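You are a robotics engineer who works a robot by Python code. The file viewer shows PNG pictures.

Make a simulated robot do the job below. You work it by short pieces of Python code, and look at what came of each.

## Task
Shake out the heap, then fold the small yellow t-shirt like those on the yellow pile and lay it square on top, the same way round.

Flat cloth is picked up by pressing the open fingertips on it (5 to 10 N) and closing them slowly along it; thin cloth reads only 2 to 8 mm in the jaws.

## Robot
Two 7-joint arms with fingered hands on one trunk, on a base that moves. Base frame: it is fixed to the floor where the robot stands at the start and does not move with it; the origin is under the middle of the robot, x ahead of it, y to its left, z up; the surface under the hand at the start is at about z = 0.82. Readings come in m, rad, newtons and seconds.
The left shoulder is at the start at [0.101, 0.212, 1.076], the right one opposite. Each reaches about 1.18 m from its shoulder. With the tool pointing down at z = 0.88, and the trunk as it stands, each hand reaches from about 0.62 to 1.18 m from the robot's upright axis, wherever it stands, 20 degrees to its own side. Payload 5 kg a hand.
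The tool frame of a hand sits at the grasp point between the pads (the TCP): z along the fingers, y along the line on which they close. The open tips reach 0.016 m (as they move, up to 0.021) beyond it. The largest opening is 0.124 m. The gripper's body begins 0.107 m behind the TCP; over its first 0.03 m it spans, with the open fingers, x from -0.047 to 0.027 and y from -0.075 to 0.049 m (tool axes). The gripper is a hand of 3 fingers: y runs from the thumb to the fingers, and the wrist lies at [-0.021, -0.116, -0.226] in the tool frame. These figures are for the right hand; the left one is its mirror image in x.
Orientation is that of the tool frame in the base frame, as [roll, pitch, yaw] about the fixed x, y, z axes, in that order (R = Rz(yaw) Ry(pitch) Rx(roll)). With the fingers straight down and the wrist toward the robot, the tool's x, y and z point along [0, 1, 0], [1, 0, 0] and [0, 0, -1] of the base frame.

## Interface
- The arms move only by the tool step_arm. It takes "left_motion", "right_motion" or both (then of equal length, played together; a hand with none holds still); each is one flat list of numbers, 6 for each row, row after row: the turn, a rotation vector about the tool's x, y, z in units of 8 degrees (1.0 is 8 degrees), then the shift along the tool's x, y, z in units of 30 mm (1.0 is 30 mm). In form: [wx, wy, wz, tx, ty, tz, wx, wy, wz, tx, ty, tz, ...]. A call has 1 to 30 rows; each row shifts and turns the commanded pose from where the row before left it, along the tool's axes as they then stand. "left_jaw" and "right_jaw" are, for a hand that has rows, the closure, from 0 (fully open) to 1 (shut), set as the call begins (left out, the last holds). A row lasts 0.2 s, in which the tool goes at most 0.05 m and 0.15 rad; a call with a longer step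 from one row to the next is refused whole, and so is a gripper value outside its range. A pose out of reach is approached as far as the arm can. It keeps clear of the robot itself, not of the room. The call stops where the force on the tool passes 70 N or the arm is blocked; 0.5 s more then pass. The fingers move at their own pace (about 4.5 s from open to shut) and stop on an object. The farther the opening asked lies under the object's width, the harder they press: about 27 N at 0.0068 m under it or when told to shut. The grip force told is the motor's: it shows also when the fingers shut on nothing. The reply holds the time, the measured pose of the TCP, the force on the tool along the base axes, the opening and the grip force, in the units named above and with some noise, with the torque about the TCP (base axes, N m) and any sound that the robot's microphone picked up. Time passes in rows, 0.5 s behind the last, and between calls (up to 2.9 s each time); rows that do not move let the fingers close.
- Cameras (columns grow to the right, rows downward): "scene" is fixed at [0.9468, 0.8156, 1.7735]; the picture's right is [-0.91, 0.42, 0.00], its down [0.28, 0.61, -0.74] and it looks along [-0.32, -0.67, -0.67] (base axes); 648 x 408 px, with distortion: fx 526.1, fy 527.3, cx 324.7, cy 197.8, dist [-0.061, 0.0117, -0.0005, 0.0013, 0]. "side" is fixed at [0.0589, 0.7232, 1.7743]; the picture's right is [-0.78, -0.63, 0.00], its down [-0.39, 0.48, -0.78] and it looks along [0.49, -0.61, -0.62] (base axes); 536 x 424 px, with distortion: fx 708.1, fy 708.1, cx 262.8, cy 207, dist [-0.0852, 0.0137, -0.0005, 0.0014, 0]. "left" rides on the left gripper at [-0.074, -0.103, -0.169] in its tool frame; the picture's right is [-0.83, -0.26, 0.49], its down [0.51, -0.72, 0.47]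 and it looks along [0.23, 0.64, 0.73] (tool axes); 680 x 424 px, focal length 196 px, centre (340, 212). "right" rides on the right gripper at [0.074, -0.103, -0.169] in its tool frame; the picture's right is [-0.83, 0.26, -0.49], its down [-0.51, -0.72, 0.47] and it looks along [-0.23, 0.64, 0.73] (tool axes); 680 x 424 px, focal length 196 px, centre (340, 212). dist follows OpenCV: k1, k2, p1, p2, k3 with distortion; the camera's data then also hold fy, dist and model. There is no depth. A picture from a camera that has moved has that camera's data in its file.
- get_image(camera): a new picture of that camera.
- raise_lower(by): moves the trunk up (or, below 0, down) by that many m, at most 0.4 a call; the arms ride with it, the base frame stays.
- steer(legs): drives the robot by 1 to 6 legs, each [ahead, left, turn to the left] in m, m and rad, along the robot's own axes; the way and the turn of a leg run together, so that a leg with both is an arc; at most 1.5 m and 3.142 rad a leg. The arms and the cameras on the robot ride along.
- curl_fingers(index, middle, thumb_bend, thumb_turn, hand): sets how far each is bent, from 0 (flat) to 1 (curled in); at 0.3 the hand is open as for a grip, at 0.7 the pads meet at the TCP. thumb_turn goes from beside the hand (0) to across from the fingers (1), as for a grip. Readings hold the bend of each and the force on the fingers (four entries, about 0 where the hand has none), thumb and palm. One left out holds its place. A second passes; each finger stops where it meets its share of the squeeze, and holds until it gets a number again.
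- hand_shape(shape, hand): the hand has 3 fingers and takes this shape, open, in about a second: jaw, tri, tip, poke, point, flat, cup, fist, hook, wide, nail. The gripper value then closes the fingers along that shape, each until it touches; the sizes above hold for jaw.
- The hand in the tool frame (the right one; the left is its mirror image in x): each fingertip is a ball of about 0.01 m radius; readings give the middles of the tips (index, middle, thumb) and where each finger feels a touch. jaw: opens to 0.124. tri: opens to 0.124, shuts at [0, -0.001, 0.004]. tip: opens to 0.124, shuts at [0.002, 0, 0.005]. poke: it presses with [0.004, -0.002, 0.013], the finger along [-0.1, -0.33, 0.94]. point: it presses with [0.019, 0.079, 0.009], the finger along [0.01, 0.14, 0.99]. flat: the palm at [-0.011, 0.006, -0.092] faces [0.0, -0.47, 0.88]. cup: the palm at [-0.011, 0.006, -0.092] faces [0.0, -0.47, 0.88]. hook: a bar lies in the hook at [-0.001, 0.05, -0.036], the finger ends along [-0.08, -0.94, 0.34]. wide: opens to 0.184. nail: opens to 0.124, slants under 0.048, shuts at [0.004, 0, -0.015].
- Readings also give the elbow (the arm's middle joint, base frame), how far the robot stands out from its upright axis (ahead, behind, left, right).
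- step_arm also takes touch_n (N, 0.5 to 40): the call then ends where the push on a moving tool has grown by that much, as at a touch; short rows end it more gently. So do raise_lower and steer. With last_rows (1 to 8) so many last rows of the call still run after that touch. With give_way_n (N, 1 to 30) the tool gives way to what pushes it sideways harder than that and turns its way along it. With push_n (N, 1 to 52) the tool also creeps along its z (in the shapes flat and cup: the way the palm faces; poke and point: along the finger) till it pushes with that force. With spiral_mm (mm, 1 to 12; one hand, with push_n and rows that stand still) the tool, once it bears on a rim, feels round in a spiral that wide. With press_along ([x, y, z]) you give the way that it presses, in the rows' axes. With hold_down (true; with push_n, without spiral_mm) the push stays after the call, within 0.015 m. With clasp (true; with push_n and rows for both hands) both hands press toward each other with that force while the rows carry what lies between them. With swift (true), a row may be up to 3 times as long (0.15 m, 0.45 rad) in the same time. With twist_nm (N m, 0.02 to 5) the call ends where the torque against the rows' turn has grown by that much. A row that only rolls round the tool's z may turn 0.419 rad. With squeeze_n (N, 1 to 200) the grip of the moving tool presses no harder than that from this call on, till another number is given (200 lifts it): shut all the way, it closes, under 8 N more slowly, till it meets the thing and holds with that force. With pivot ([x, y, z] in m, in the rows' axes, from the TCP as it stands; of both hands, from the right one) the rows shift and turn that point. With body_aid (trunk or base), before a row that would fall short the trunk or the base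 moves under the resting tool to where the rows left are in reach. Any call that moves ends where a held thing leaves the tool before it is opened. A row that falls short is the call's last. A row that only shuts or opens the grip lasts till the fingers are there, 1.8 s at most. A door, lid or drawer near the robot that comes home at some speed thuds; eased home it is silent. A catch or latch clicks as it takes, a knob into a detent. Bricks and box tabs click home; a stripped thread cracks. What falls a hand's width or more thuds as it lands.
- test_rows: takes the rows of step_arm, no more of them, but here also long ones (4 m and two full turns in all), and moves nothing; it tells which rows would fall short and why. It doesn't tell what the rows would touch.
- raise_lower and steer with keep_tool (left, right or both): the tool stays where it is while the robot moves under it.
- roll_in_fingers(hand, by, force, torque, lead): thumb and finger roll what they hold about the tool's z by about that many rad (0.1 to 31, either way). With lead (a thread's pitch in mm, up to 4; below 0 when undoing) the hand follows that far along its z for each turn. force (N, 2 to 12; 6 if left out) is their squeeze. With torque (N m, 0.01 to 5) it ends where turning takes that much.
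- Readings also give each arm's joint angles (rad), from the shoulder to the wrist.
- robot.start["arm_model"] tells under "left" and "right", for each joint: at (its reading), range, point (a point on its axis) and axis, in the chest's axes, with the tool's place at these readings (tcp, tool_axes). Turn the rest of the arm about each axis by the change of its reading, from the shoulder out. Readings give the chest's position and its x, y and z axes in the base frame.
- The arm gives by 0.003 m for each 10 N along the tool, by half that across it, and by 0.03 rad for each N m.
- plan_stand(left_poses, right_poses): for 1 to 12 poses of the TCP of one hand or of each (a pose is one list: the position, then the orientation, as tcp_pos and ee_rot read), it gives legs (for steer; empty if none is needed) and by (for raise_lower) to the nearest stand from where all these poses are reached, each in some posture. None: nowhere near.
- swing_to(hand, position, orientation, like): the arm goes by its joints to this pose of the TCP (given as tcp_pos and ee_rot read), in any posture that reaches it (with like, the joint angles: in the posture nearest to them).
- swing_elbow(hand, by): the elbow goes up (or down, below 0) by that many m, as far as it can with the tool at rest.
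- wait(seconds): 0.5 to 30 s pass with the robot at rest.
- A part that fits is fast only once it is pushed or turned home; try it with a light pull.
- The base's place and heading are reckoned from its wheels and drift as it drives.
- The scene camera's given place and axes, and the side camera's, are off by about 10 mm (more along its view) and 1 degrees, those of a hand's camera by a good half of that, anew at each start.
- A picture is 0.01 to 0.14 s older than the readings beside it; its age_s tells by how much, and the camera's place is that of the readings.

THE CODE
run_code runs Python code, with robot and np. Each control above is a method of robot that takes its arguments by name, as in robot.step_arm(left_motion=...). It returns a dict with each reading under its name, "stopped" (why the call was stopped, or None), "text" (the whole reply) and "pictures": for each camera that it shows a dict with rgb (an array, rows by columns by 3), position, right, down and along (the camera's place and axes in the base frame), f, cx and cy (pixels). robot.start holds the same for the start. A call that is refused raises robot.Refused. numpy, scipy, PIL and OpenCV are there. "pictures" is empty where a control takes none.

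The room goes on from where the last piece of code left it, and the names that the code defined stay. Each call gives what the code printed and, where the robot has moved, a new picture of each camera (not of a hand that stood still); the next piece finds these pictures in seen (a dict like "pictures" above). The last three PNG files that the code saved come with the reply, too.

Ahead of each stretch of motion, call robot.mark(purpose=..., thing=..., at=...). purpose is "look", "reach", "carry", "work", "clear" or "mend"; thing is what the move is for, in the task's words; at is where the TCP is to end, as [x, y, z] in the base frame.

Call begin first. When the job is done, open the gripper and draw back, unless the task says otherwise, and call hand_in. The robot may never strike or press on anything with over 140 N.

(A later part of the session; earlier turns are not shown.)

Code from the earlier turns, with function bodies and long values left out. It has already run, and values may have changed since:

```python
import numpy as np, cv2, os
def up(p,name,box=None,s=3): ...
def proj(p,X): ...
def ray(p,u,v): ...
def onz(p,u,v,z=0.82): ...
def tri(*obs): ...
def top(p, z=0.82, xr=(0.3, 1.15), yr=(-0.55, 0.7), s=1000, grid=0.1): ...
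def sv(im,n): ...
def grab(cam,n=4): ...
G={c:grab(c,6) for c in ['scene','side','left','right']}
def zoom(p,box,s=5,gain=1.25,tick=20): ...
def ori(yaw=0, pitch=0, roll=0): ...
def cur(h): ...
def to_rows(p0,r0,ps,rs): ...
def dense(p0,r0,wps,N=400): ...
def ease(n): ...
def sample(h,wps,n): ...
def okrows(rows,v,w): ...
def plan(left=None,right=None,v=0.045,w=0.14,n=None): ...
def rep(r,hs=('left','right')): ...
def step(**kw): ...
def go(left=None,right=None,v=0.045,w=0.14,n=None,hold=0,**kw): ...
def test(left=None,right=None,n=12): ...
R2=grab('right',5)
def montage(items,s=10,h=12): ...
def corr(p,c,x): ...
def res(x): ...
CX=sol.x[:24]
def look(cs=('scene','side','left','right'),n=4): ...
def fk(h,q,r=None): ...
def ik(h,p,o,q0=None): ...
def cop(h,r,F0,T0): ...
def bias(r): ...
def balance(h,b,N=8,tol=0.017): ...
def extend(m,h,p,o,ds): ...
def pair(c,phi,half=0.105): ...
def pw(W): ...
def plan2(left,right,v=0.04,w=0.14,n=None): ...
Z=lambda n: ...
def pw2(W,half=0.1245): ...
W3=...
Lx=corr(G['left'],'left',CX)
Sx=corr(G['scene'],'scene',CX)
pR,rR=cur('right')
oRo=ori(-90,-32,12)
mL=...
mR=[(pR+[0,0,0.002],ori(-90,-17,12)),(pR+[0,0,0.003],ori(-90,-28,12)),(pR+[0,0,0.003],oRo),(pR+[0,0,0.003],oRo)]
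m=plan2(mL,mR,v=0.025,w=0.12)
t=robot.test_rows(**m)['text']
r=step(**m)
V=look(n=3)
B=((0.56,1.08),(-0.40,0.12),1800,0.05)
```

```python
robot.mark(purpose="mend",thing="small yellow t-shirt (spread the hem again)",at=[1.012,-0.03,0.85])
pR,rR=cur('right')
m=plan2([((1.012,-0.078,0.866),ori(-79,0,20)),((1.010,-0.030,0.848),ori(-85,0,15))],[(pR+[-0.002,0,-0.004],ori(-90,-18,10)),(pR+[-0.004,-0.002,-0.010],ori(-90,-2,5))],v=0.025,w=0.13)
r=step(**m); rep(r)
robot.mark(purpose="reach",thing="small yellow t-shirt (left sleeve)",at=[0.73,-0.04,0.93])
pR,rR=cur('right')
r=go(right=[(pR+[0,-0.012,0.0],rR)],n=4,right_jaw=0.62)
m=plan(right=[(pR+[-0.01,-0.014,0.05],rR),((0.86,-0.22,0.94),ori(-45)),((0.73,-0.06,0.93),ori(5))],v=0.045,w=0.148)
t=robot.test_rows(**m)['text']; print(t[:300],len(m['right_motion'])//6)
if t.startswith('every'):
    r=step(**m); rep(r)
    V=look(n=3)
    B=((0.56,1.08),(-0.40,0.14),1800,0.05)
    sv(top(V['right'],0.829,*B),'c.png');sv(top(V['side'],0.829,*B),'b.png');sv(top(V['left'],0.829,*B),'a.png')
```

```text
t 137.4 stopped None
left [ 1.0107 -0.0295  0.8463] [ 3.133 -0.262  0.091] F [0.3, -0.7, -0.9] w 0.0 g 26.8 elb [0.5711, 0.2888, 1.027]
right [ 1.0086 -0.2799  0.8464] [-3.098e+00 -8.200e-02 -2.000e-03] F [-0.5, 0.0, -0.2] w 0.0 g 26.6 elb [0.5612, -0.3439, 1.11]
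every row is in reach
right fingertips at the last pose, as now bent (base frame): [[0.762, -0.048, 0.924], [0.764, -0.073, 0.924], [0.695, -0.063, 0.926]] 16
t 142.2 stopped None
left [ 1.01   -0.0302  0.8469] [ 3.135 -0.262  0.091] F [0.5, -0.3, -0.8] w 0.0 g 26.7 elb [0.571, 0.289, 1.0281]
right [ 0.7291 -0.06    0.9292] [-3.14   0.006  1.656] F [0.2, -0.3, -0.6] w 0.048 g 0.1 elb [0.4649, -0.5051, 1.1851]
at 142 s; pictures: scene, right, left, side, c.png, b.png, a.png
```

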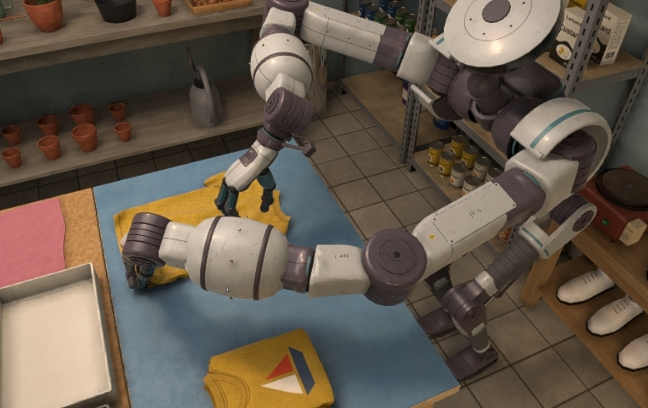

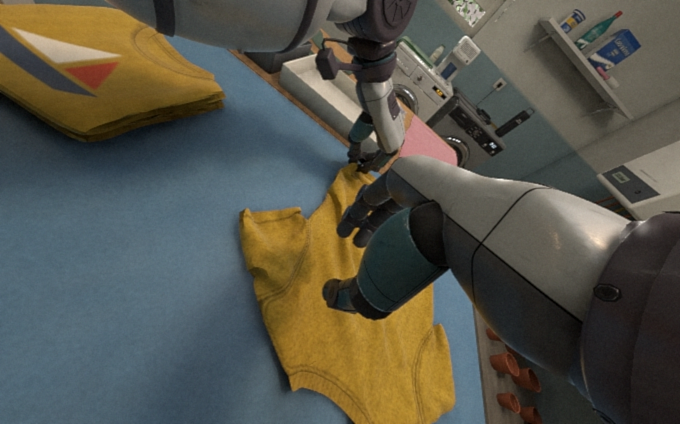

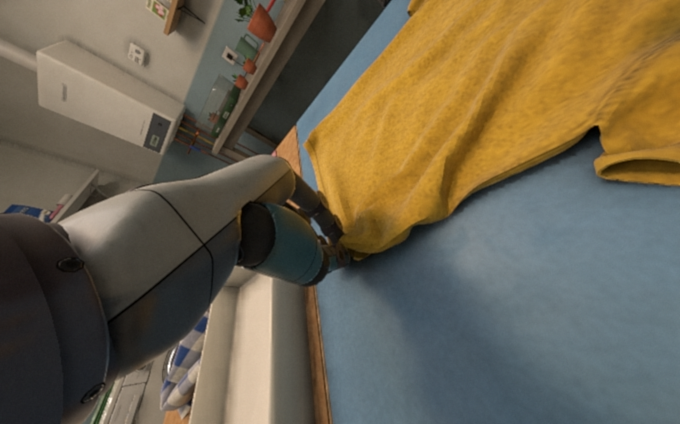

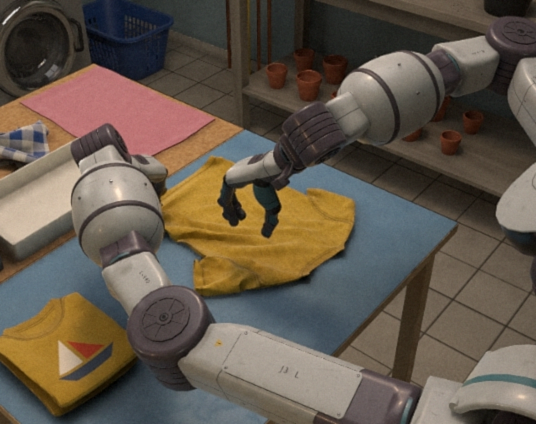

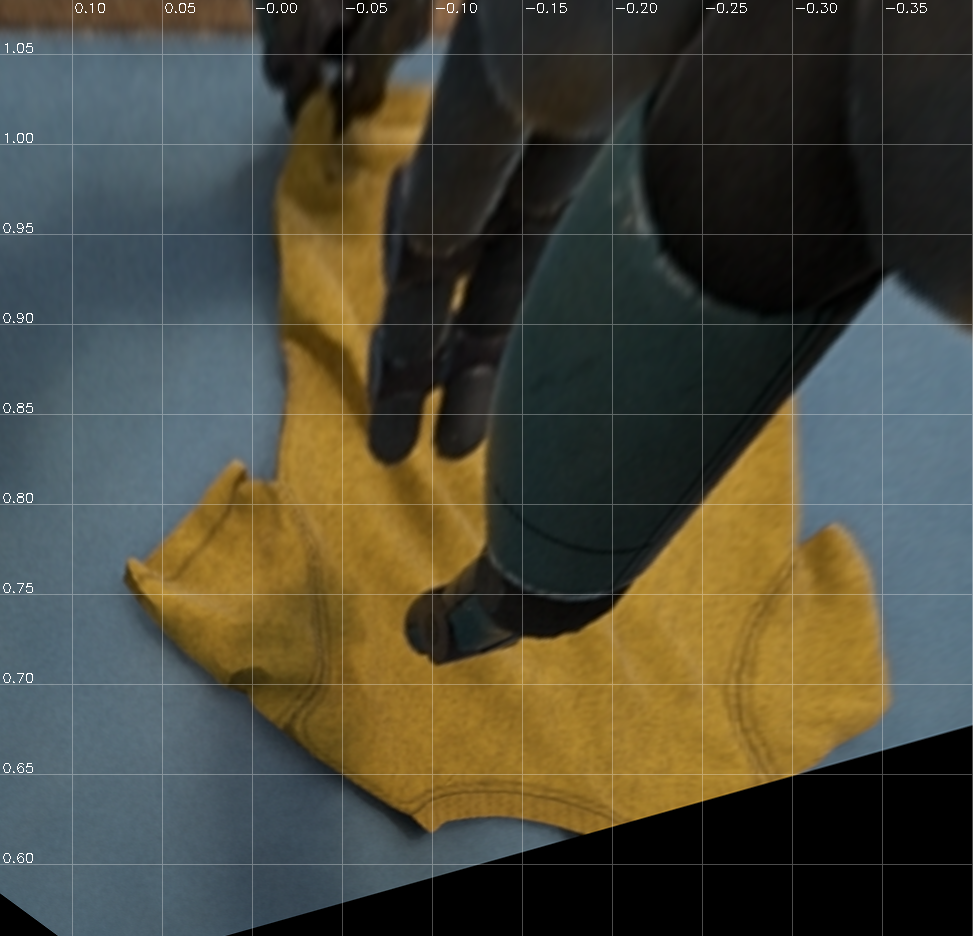

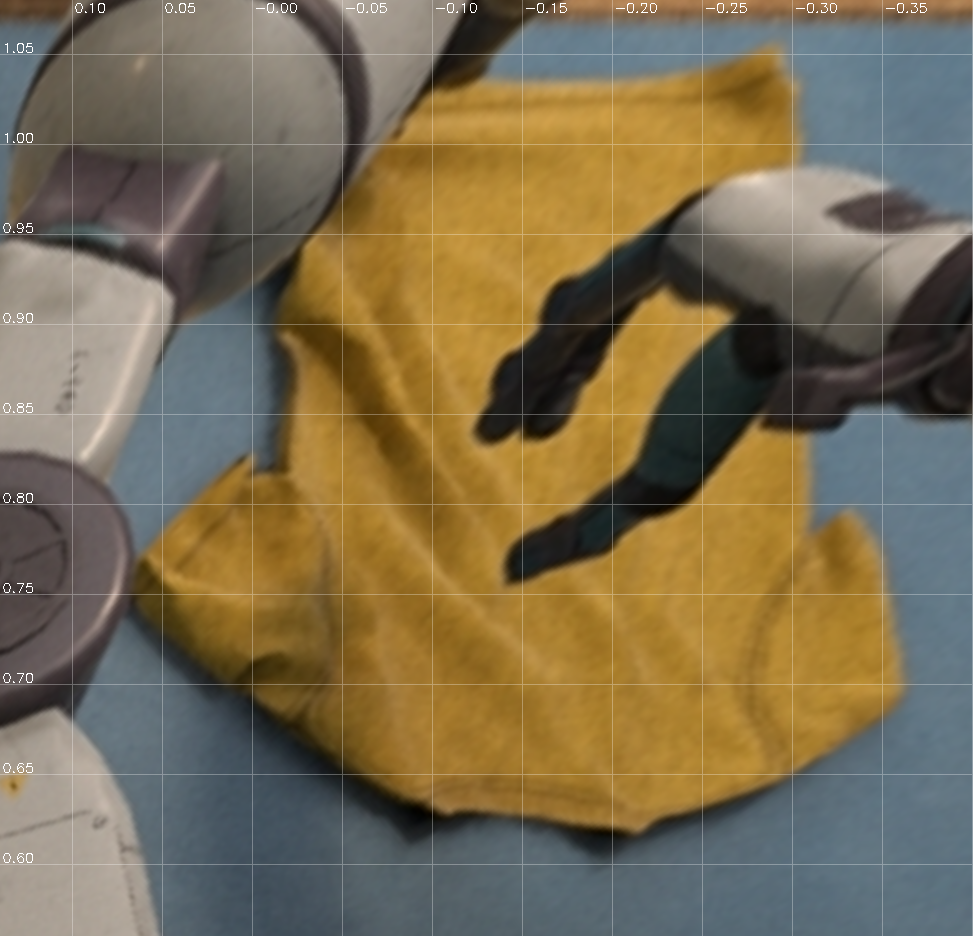

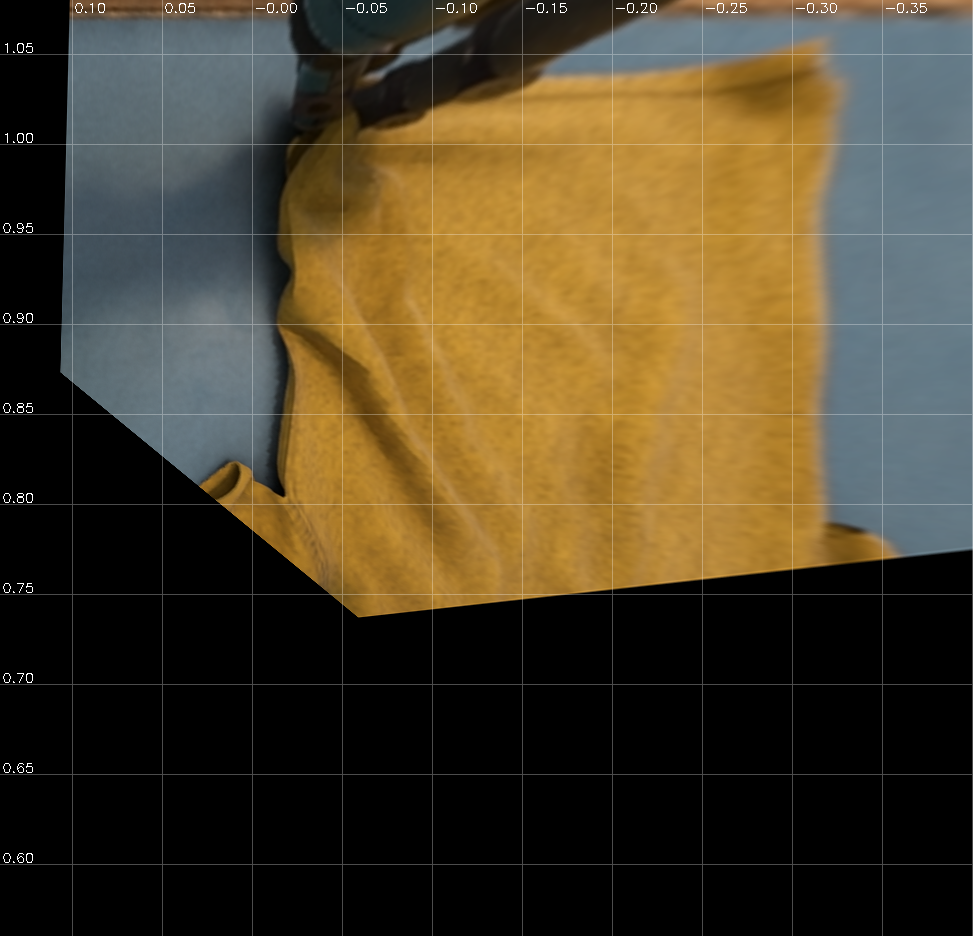

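```python
oR=ori(-10,0,0); PR=np.array([0.738,0.030,0.836])
robot.mark(purpose="reach",thing="small yellow t-shirt (left sleeve)",at=list(PR))
m=plan(right=[(PR+[0,-0.008,0.05],ori(-8)),(PR+[0,0,0.011],oR)],v=0.035)
t=robot.test_rows(**m)['text']; print(t[:100])
r=step(**m); rep(r,['right']); b=bias(r)
r=step(right_motion=Z(6),push_n=8); rep(r,['right']); print(cop('right',r,*b['right']))
V=look(['right'],2); sv(zoom(V['right'],(260,190,400,340),5,gain=1.5),'b.png')
```

```text
every row is in reach
right fingertips at the last pose, as now bent (base frame): [[0.772, 0.034, 0
t 143.8 stopped None
right [0.7384 0.0305 0.8465] [3.141 0.    1.403] F [-0.3, 0.0, 0.0] w 0.048 g 0.0 elb [0.536, -0.3981, 1.1572]
t 145.4 stopped None
right [0.739  0.0307 0.837 ] [ 3.133e+00 -2.000e-03  1.403e+00] F [-0.3, -1.3, 8.0] w 0.0472 g 0.1 elb [0.5369, -0.397, 1.1509]
(array([ 0. , -1.3,  8. ]), array([0.013, 0.037, 0.   ]))
at 145 s; pictures: scene, right, side, b.png
```

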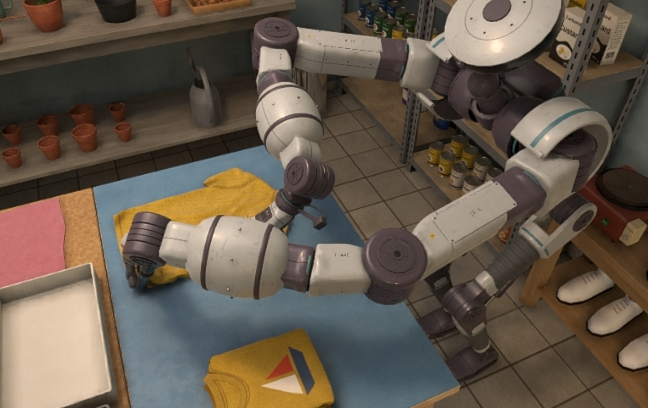

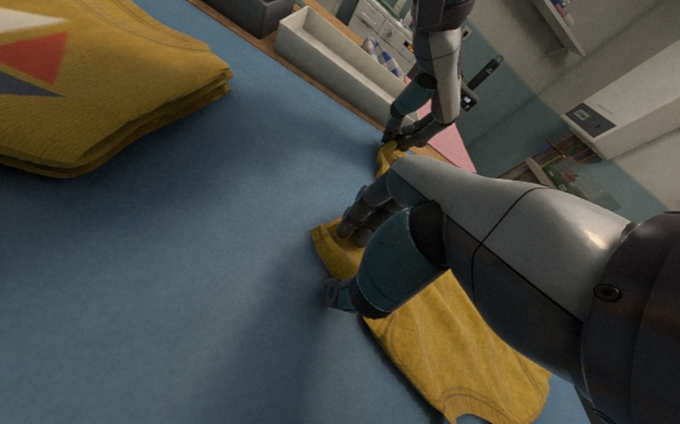

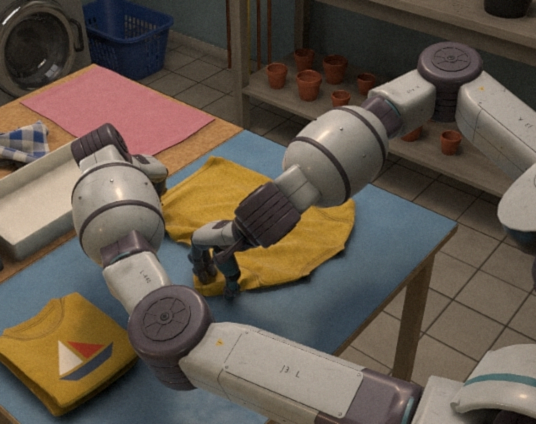

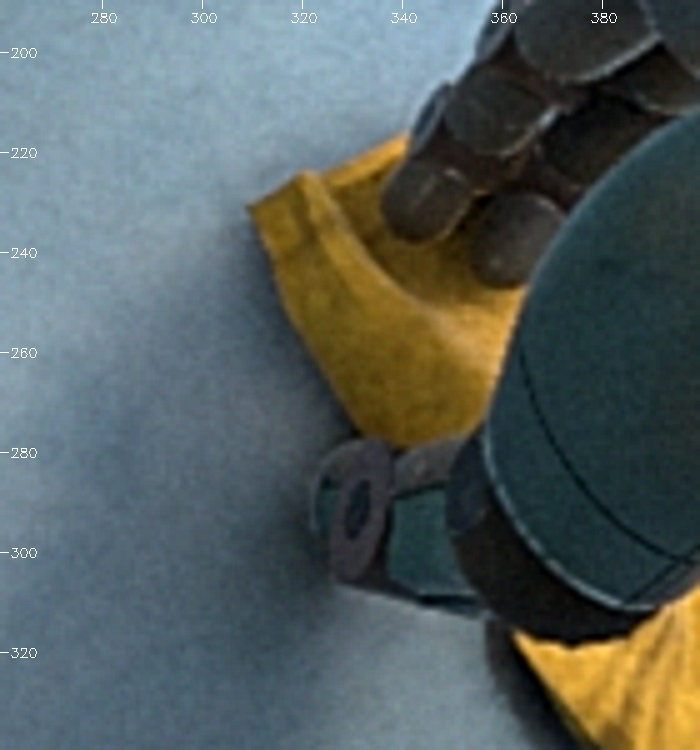

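```python
r=step(right_motion=Z(2),push_n=8,right_jaw=1.0); rep(r,['right']); print(r['right_fingertips'])
pR,rR=cur('right')
robot.mark(purpose="work",thing="small yellow t-shirt (smooth the left side)",at=[0.712,0.04,0.853])
r=go(right=[(pR+[-0.006,0.002,0.012],rR),((0.712,0.040,0.853),rR)],n=4); rep(r); print(r['right_fingertips'])
V=look(n=3)
B=((0.56,1.08),(-0.40,0.14),1800,0.05)
sv(top(V['right'],0.829,*B),'c.png');sv(top(V['side'],0.829,*B),'b.png');sv(top(V['left'],0.829,*B),'a.png')
```

```text
t 148.6 stopped None
right [0.7389 0.0314 0.8373] [ 3.137e+00 -3.000e-03  1.405e+00] F [1.0, 1.2, 9.6] w 0.0 g 27.3 elb [0.5369, -0.397, 1.1509]
[[0.0082, 0.0052, 0.0052], [-0.015, 0.0045, 0.0043], [-0.0001, -0.0124, 0.004]]
t 149.8 stopped None
left [ 1.0099 -0.0302  0.8473] [ 3.135 -0.262  0.091] F [0.0, -0.3, -0.7] w 0.0 g 27.4 elb [0.571, 0.288, 1.0288]
right [0.7118 0.039  0.8493] [ 3.138e+00 -2.000e-03  1.396e+00] F [0.1, -0.5, -0.3] w 0.0 g 27.0 elb [0.5371, -0.3939, 1.1578]
[[0.0082, 0.0052, 0.0052], [-0.015, 0.0045, 0.0043], [-0.0001, -0.0124, 0.004]]
at 150 s; pictures: scene, right, side, c.png, b.png, a.png
```

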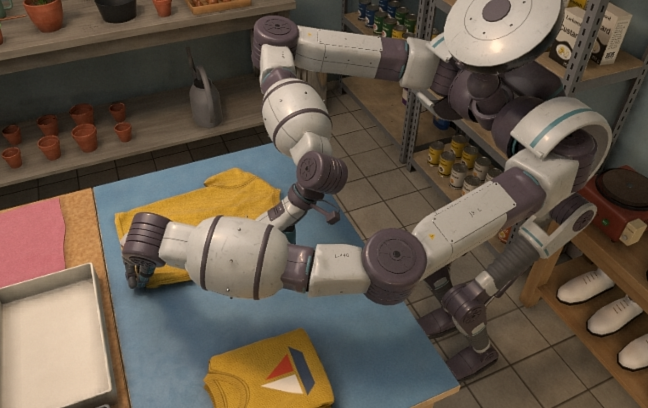

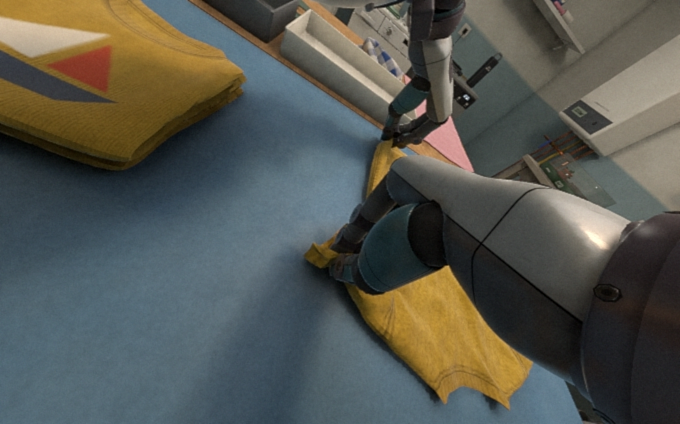

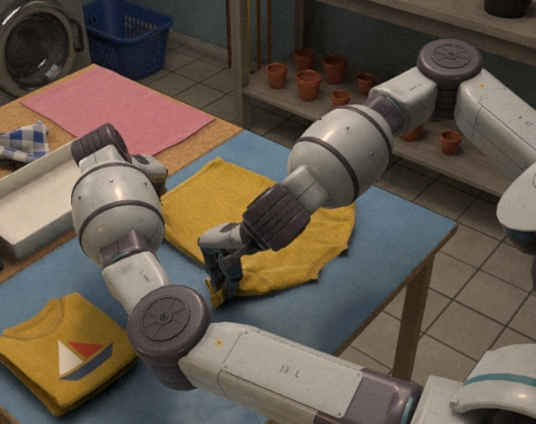

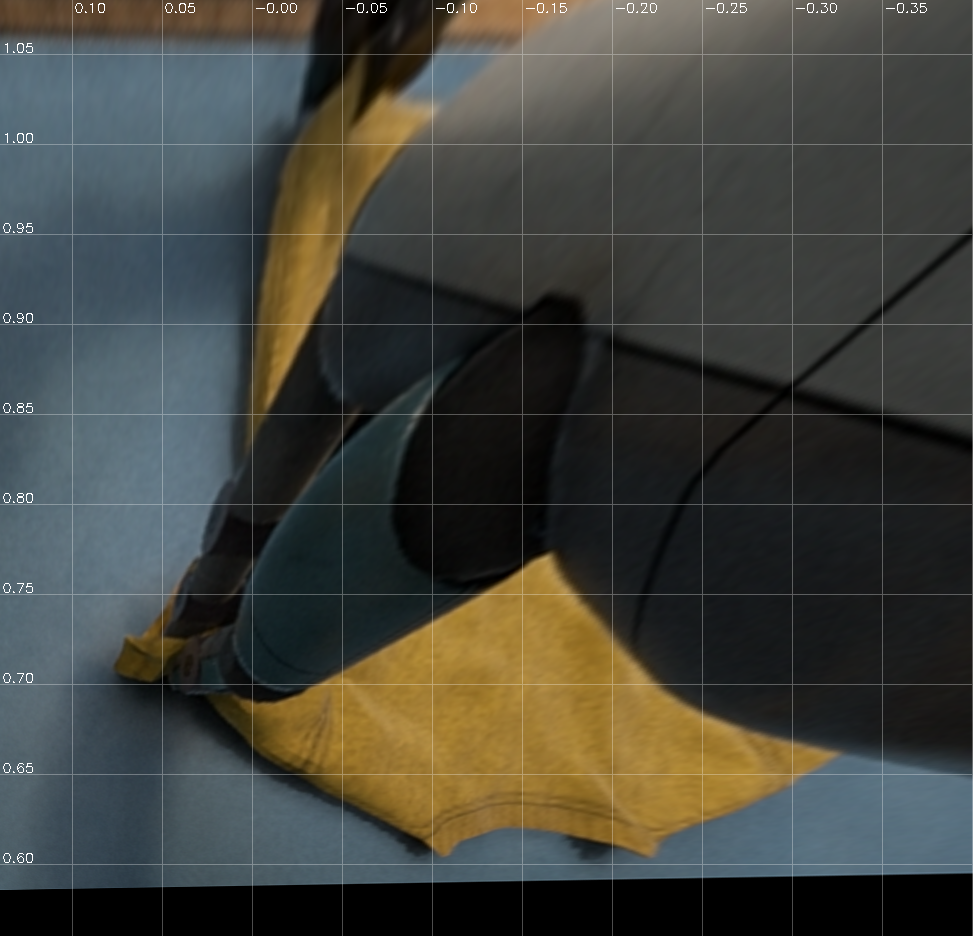

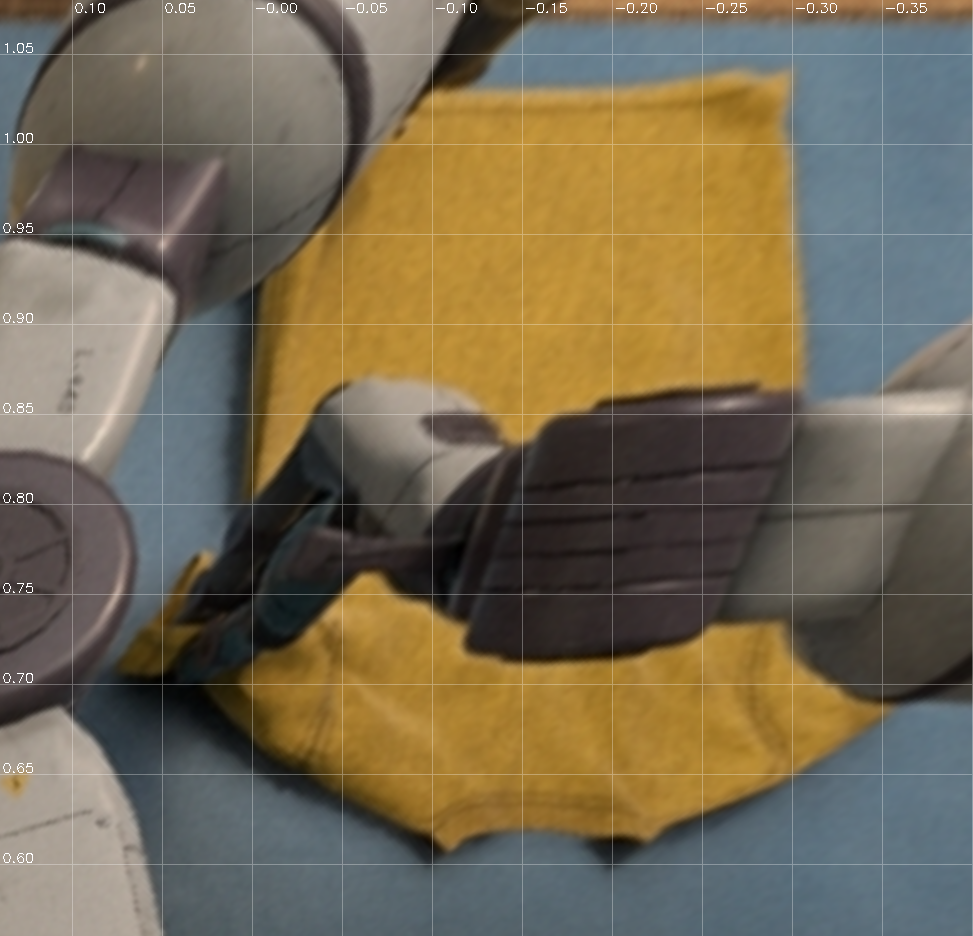

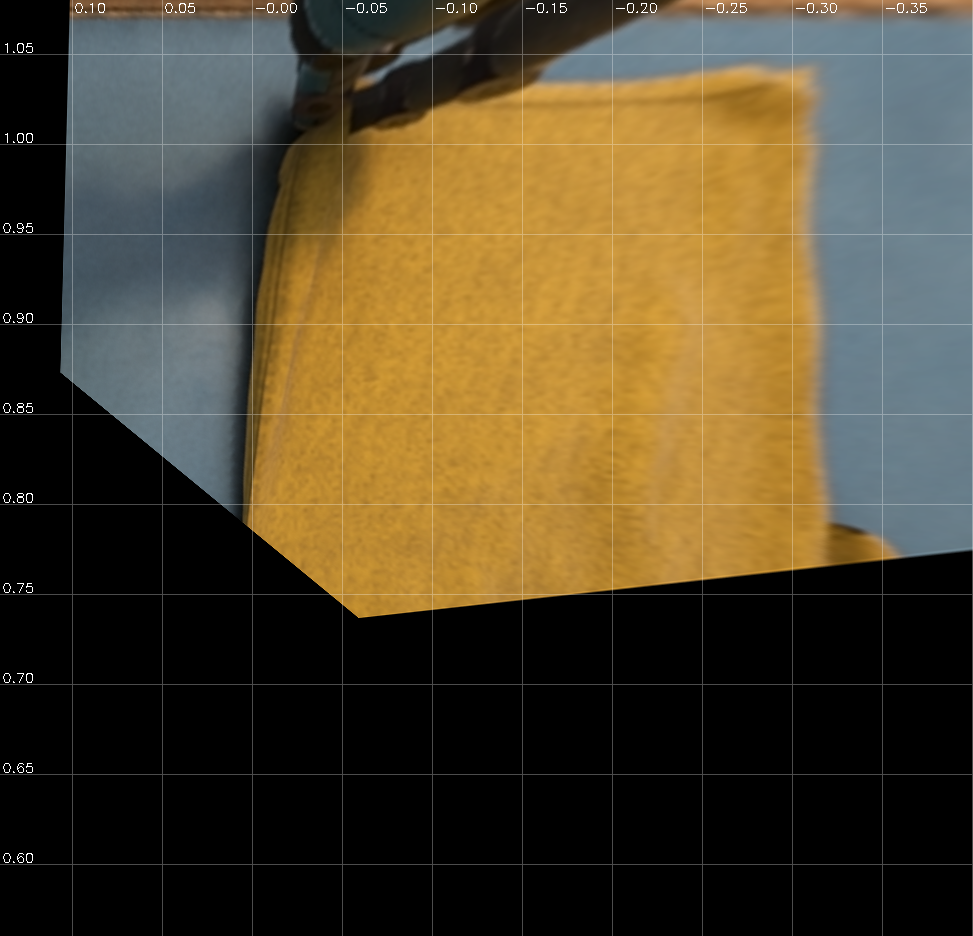

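```python
c=-0.068; Rr=0.107
def arcR(th,rad=Rr): return (0.712,c+rad*np.cos(np.radians(th)),0.838+rad*np.sin(np.radians(th)))
mR=[(arcR(35,0.105),ori(-8,0,8)),(arcR(70,0.103),ori(-4,0,17)),(arcR(108,0.102),ori(0,0,26)),(arcR(140,0.103),ori(3,0,34)),((0.712,-0.168,0.858),ori(5,0,40))]
mL=[((1.011,-0.043,0.866),ori(-84,0,16)),((1.012,-0.066,0.889),ori(-81,0,19)),((1.013,-0.092,0.900),ori(-78,0,21)),((1.013,-0.120,0.882),ori(-76,0,23)),((1.013,-0.122,0.851),ori(-75,0,23))]
m=plan2(mL,mR,v=0.025,w=0.12); t=robot.test_rows(**m)['text']; print(t[:400],len(m['left_motion'])//6)
q,pts=ik('right',np.array(mR[-1][0]),mR[-1][1]); print(np.round(pts,3))
robot.mark(purpose="work",thing="small yellow t-shirt (fold the left side in)",at=[0.712,-0.168,0.858])
if t.startswith('every'):
    r=step(**m); rep(r)
    V=look(n=3)
    B=((0.56,1.08),(-0.40,0.14),1800,0.05)
    sv(top(V['right'],0.835,*B),'c.png');sv(top(V['scene'],0.835,*B),'b.png');sv(top(V['left'],0.835,*B),'a.png')
```

```text
every row is in reach
left fingertips at the last pose, as now bent (base frame): [[1.011, -0.141, 0.843], [1.027, -0.118, 0.853], [1.009, -0.122, 0.847]]
right fingertips at the last pose, as now bent (base frame): [[0.717, -0.158, 0.859], [0.718, -0.176, 0.845], [0.7, -0.166, 0.855]] 16
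[[ 0.1   -0.128  1.081]
 [ 0.1   -0.212  1.081]
 [ 0.15  -0.346  1.083]
 [ 0.3   -0.648  1.083]
 [ 0.418 -0.565  1.06 ]
 [ 0.611 -0.339  1.017]
 [ 0.641 -0.308  0.983]]
t 153.9 stopped None
left [ 1.0126 -0.1222  0.8506] [-3.138 -0.399  0.26 ] F [0.4, -0.3, -0.8] w 0.0 g 26.9 elb [0.576, 0.2529, 1.0381]
right [ 0.7131 -0.1676  0.8572] [ 3.14  -0.702  1.66 ] F [-0.1, -0.5, -0.1] w 0.0 g 26.5 elb [0.2989, -0.6482, 1.0721]
at 154 s; pictures: scene, right, left, side, c.png, b.png, a.png
```

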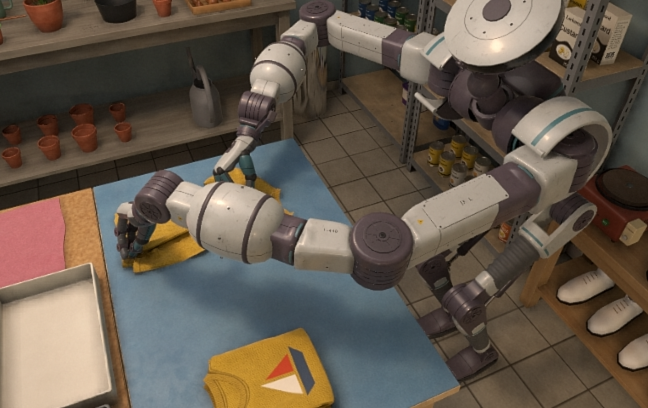

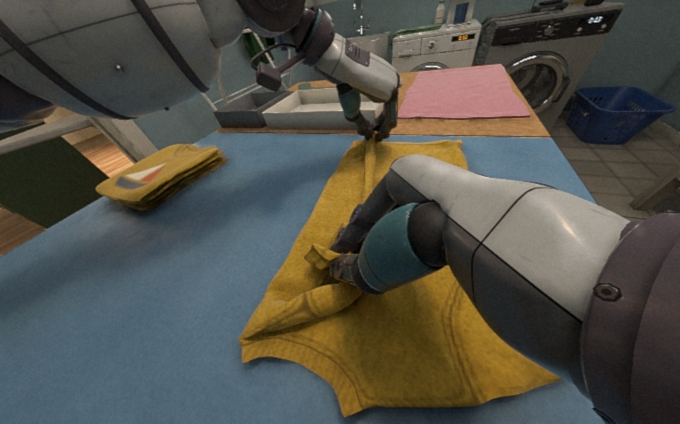

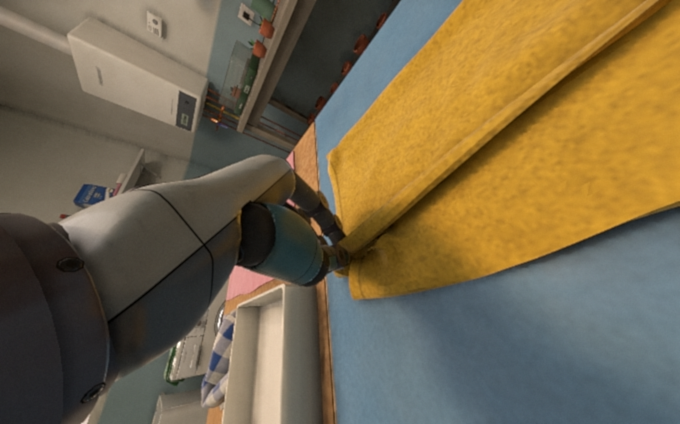

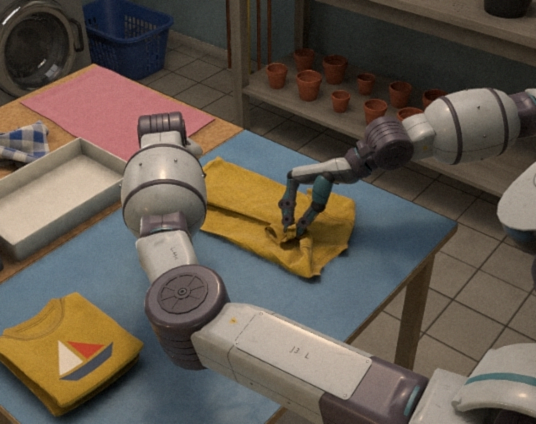

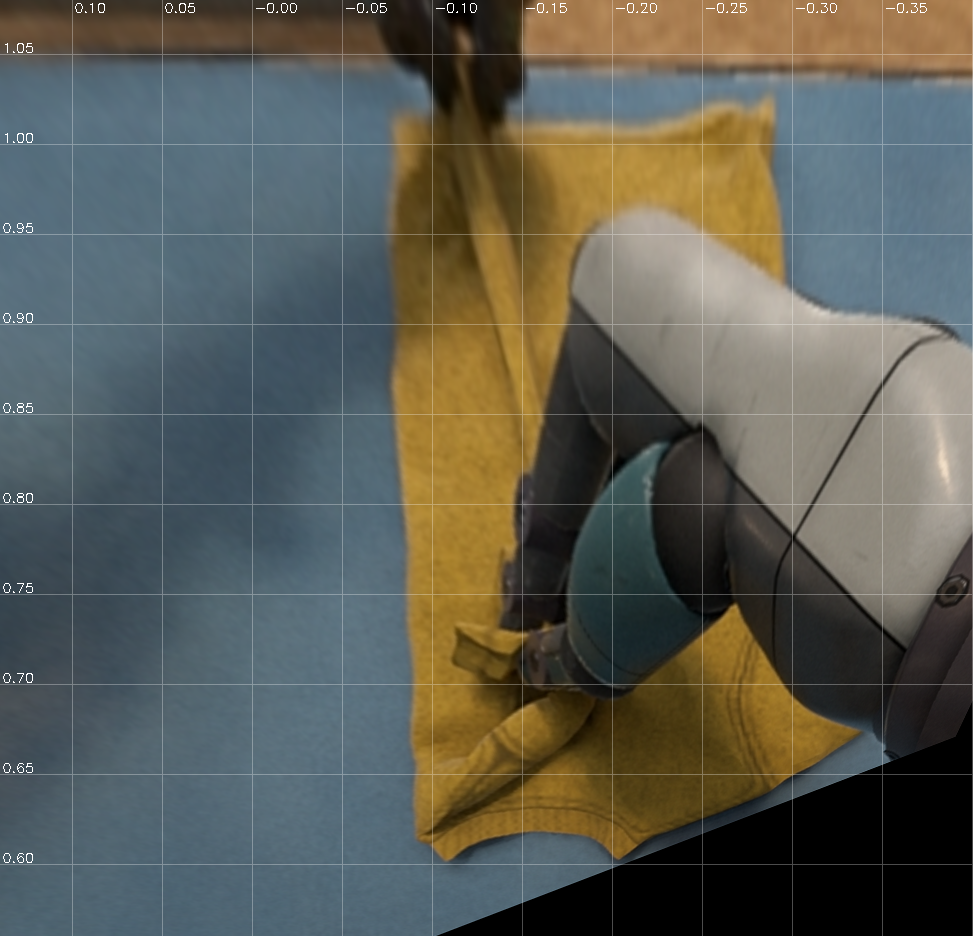

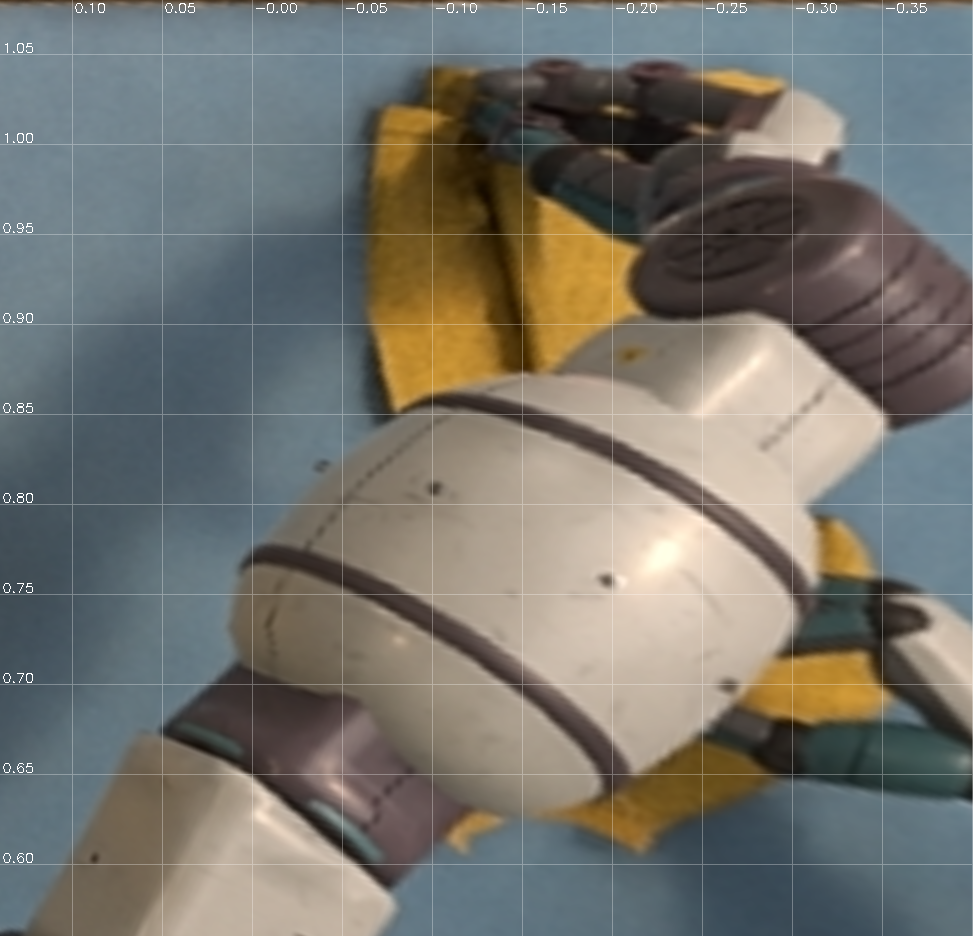

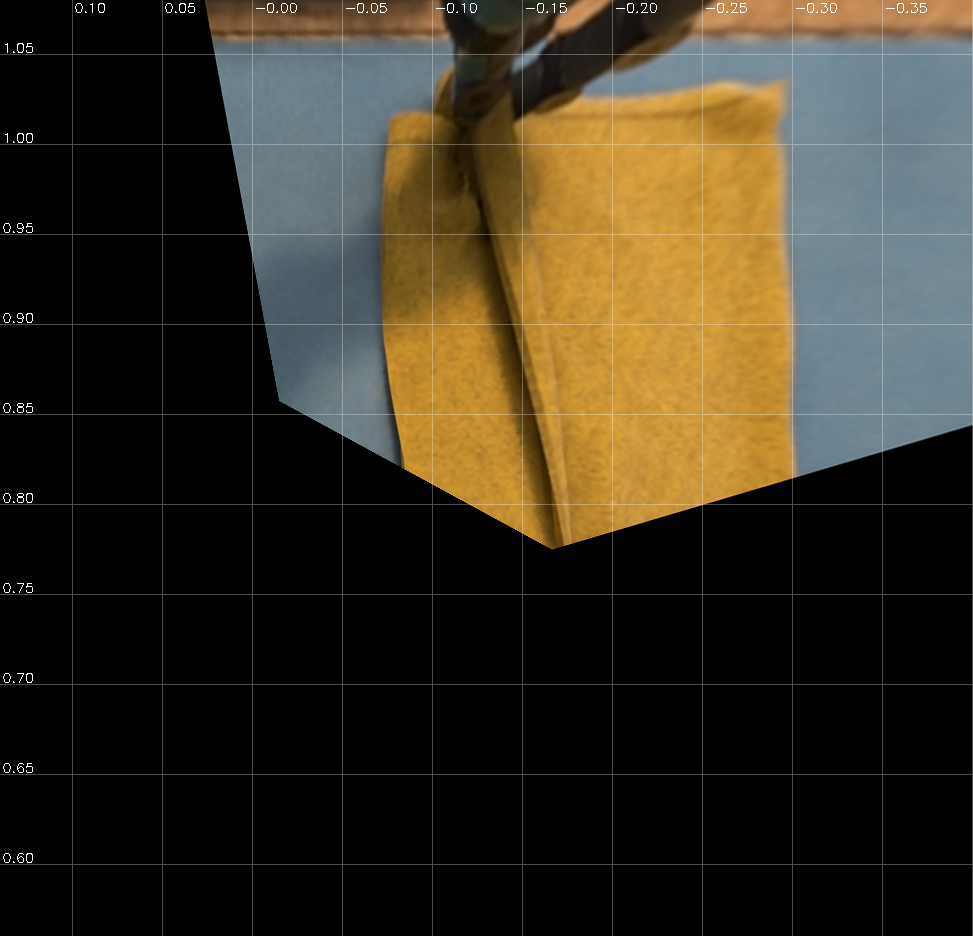

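```python
B=((0.56,1.08),(-0.40,0.04),2200,0.02)
sv(top(V['side'],0.828,*B),'a.png')
sv(zoom(V['right'],(220,200,460,424),4,gain=1.5),'b.png')
```

```text
at 154 s; pictures: a.png, b.png
```

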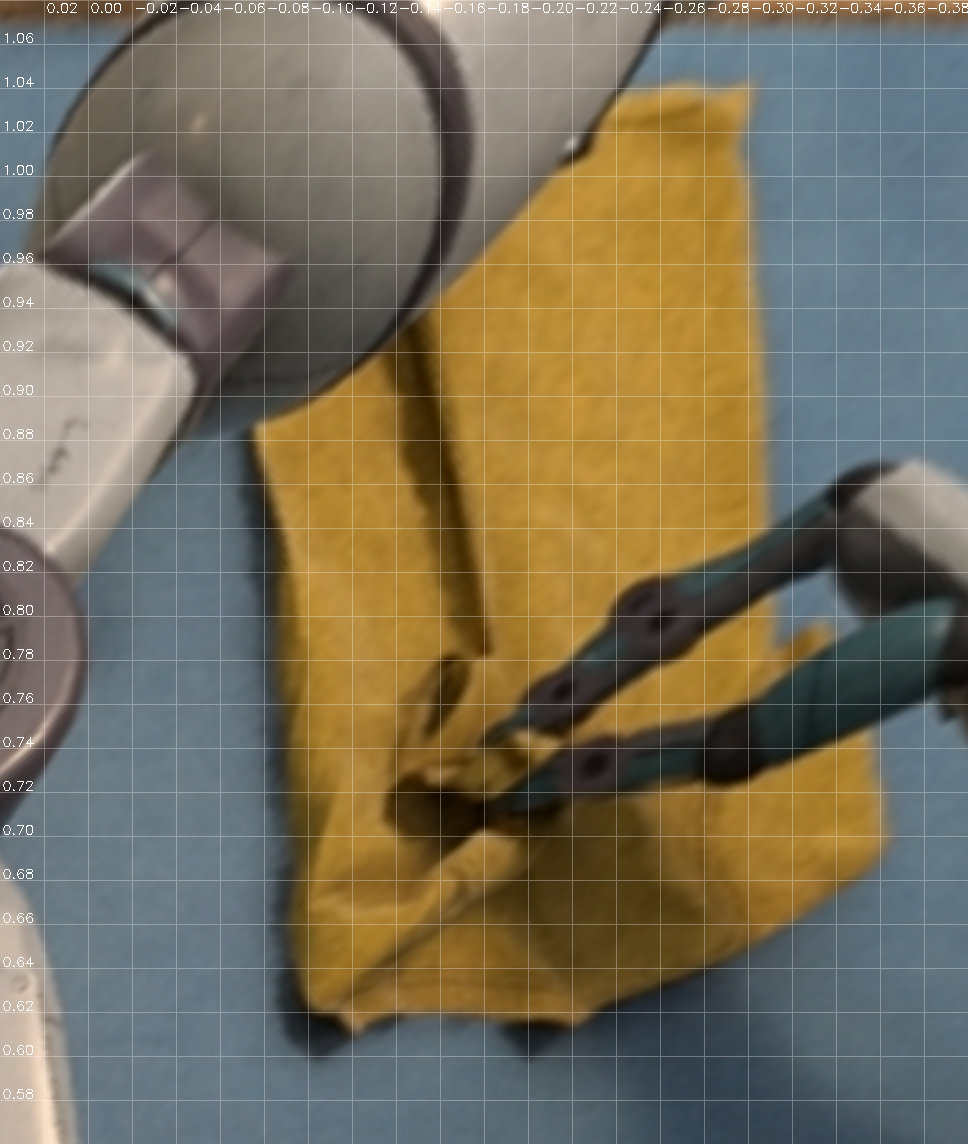

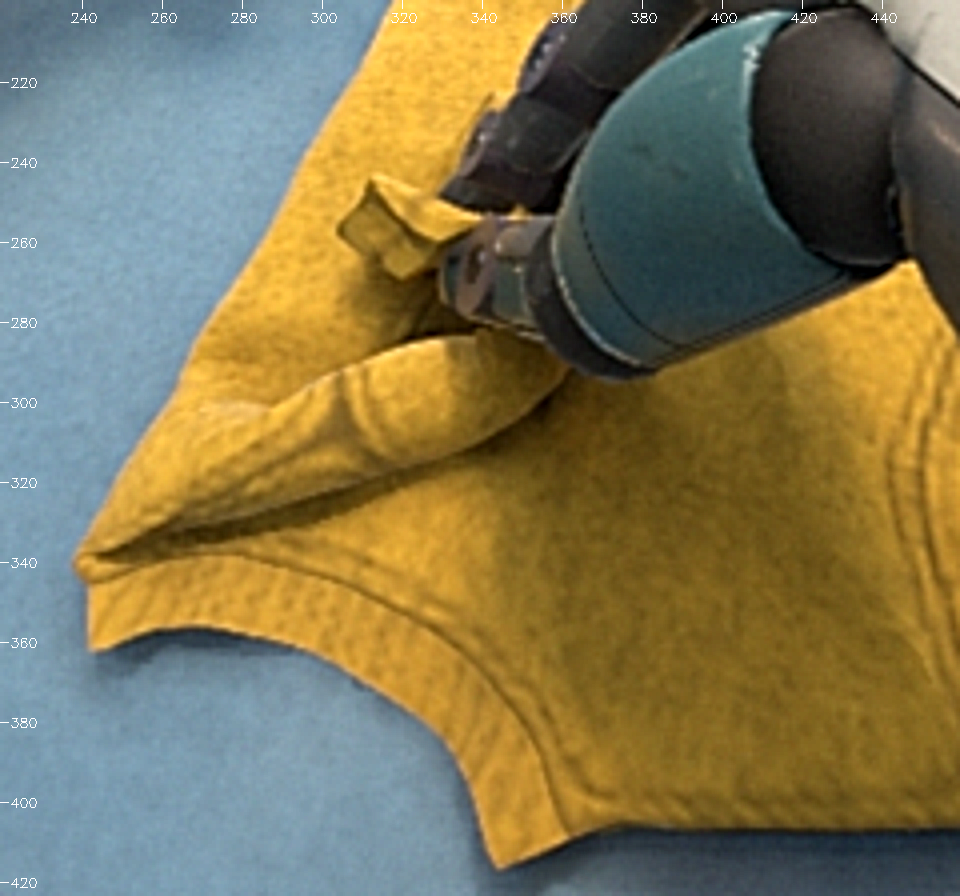

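```python
robot.mark(purpose="work",thing="small yellow t-shirt (set the left crease)",at=[0.712,-0.122,0.86])
r=go(right=[((0.712,-0.135,0.888),ori(4,0,36)),((0.712,-0.100,0.890),ori(3,0,33)),((0.712,-0.105,0.870),ori(4,0,38)),((0.712,-0.122,0.860),ori(5,0,42))],v=0.02); rep(r,['right'])
V=look(n=3)
B=((0.56,1.08),(-0.40,0.04),2000,0.02)
sv(top(V['side'],0.828,*B),'a.png'); sv(top(V['right'],0.835,*B),'b.png')
```

```text
t 156.2 stopped None
right [ 0.7118 -0.1217  0.86  ] [-3.135 -0.735  1.655] F [-0.3, -0.5, -0.4] w 0.0 g 26.9 elb [0.3281, -0.6339, 1.0679]
at 156 s; pictures: scene, right, side, a.png, b.png
```

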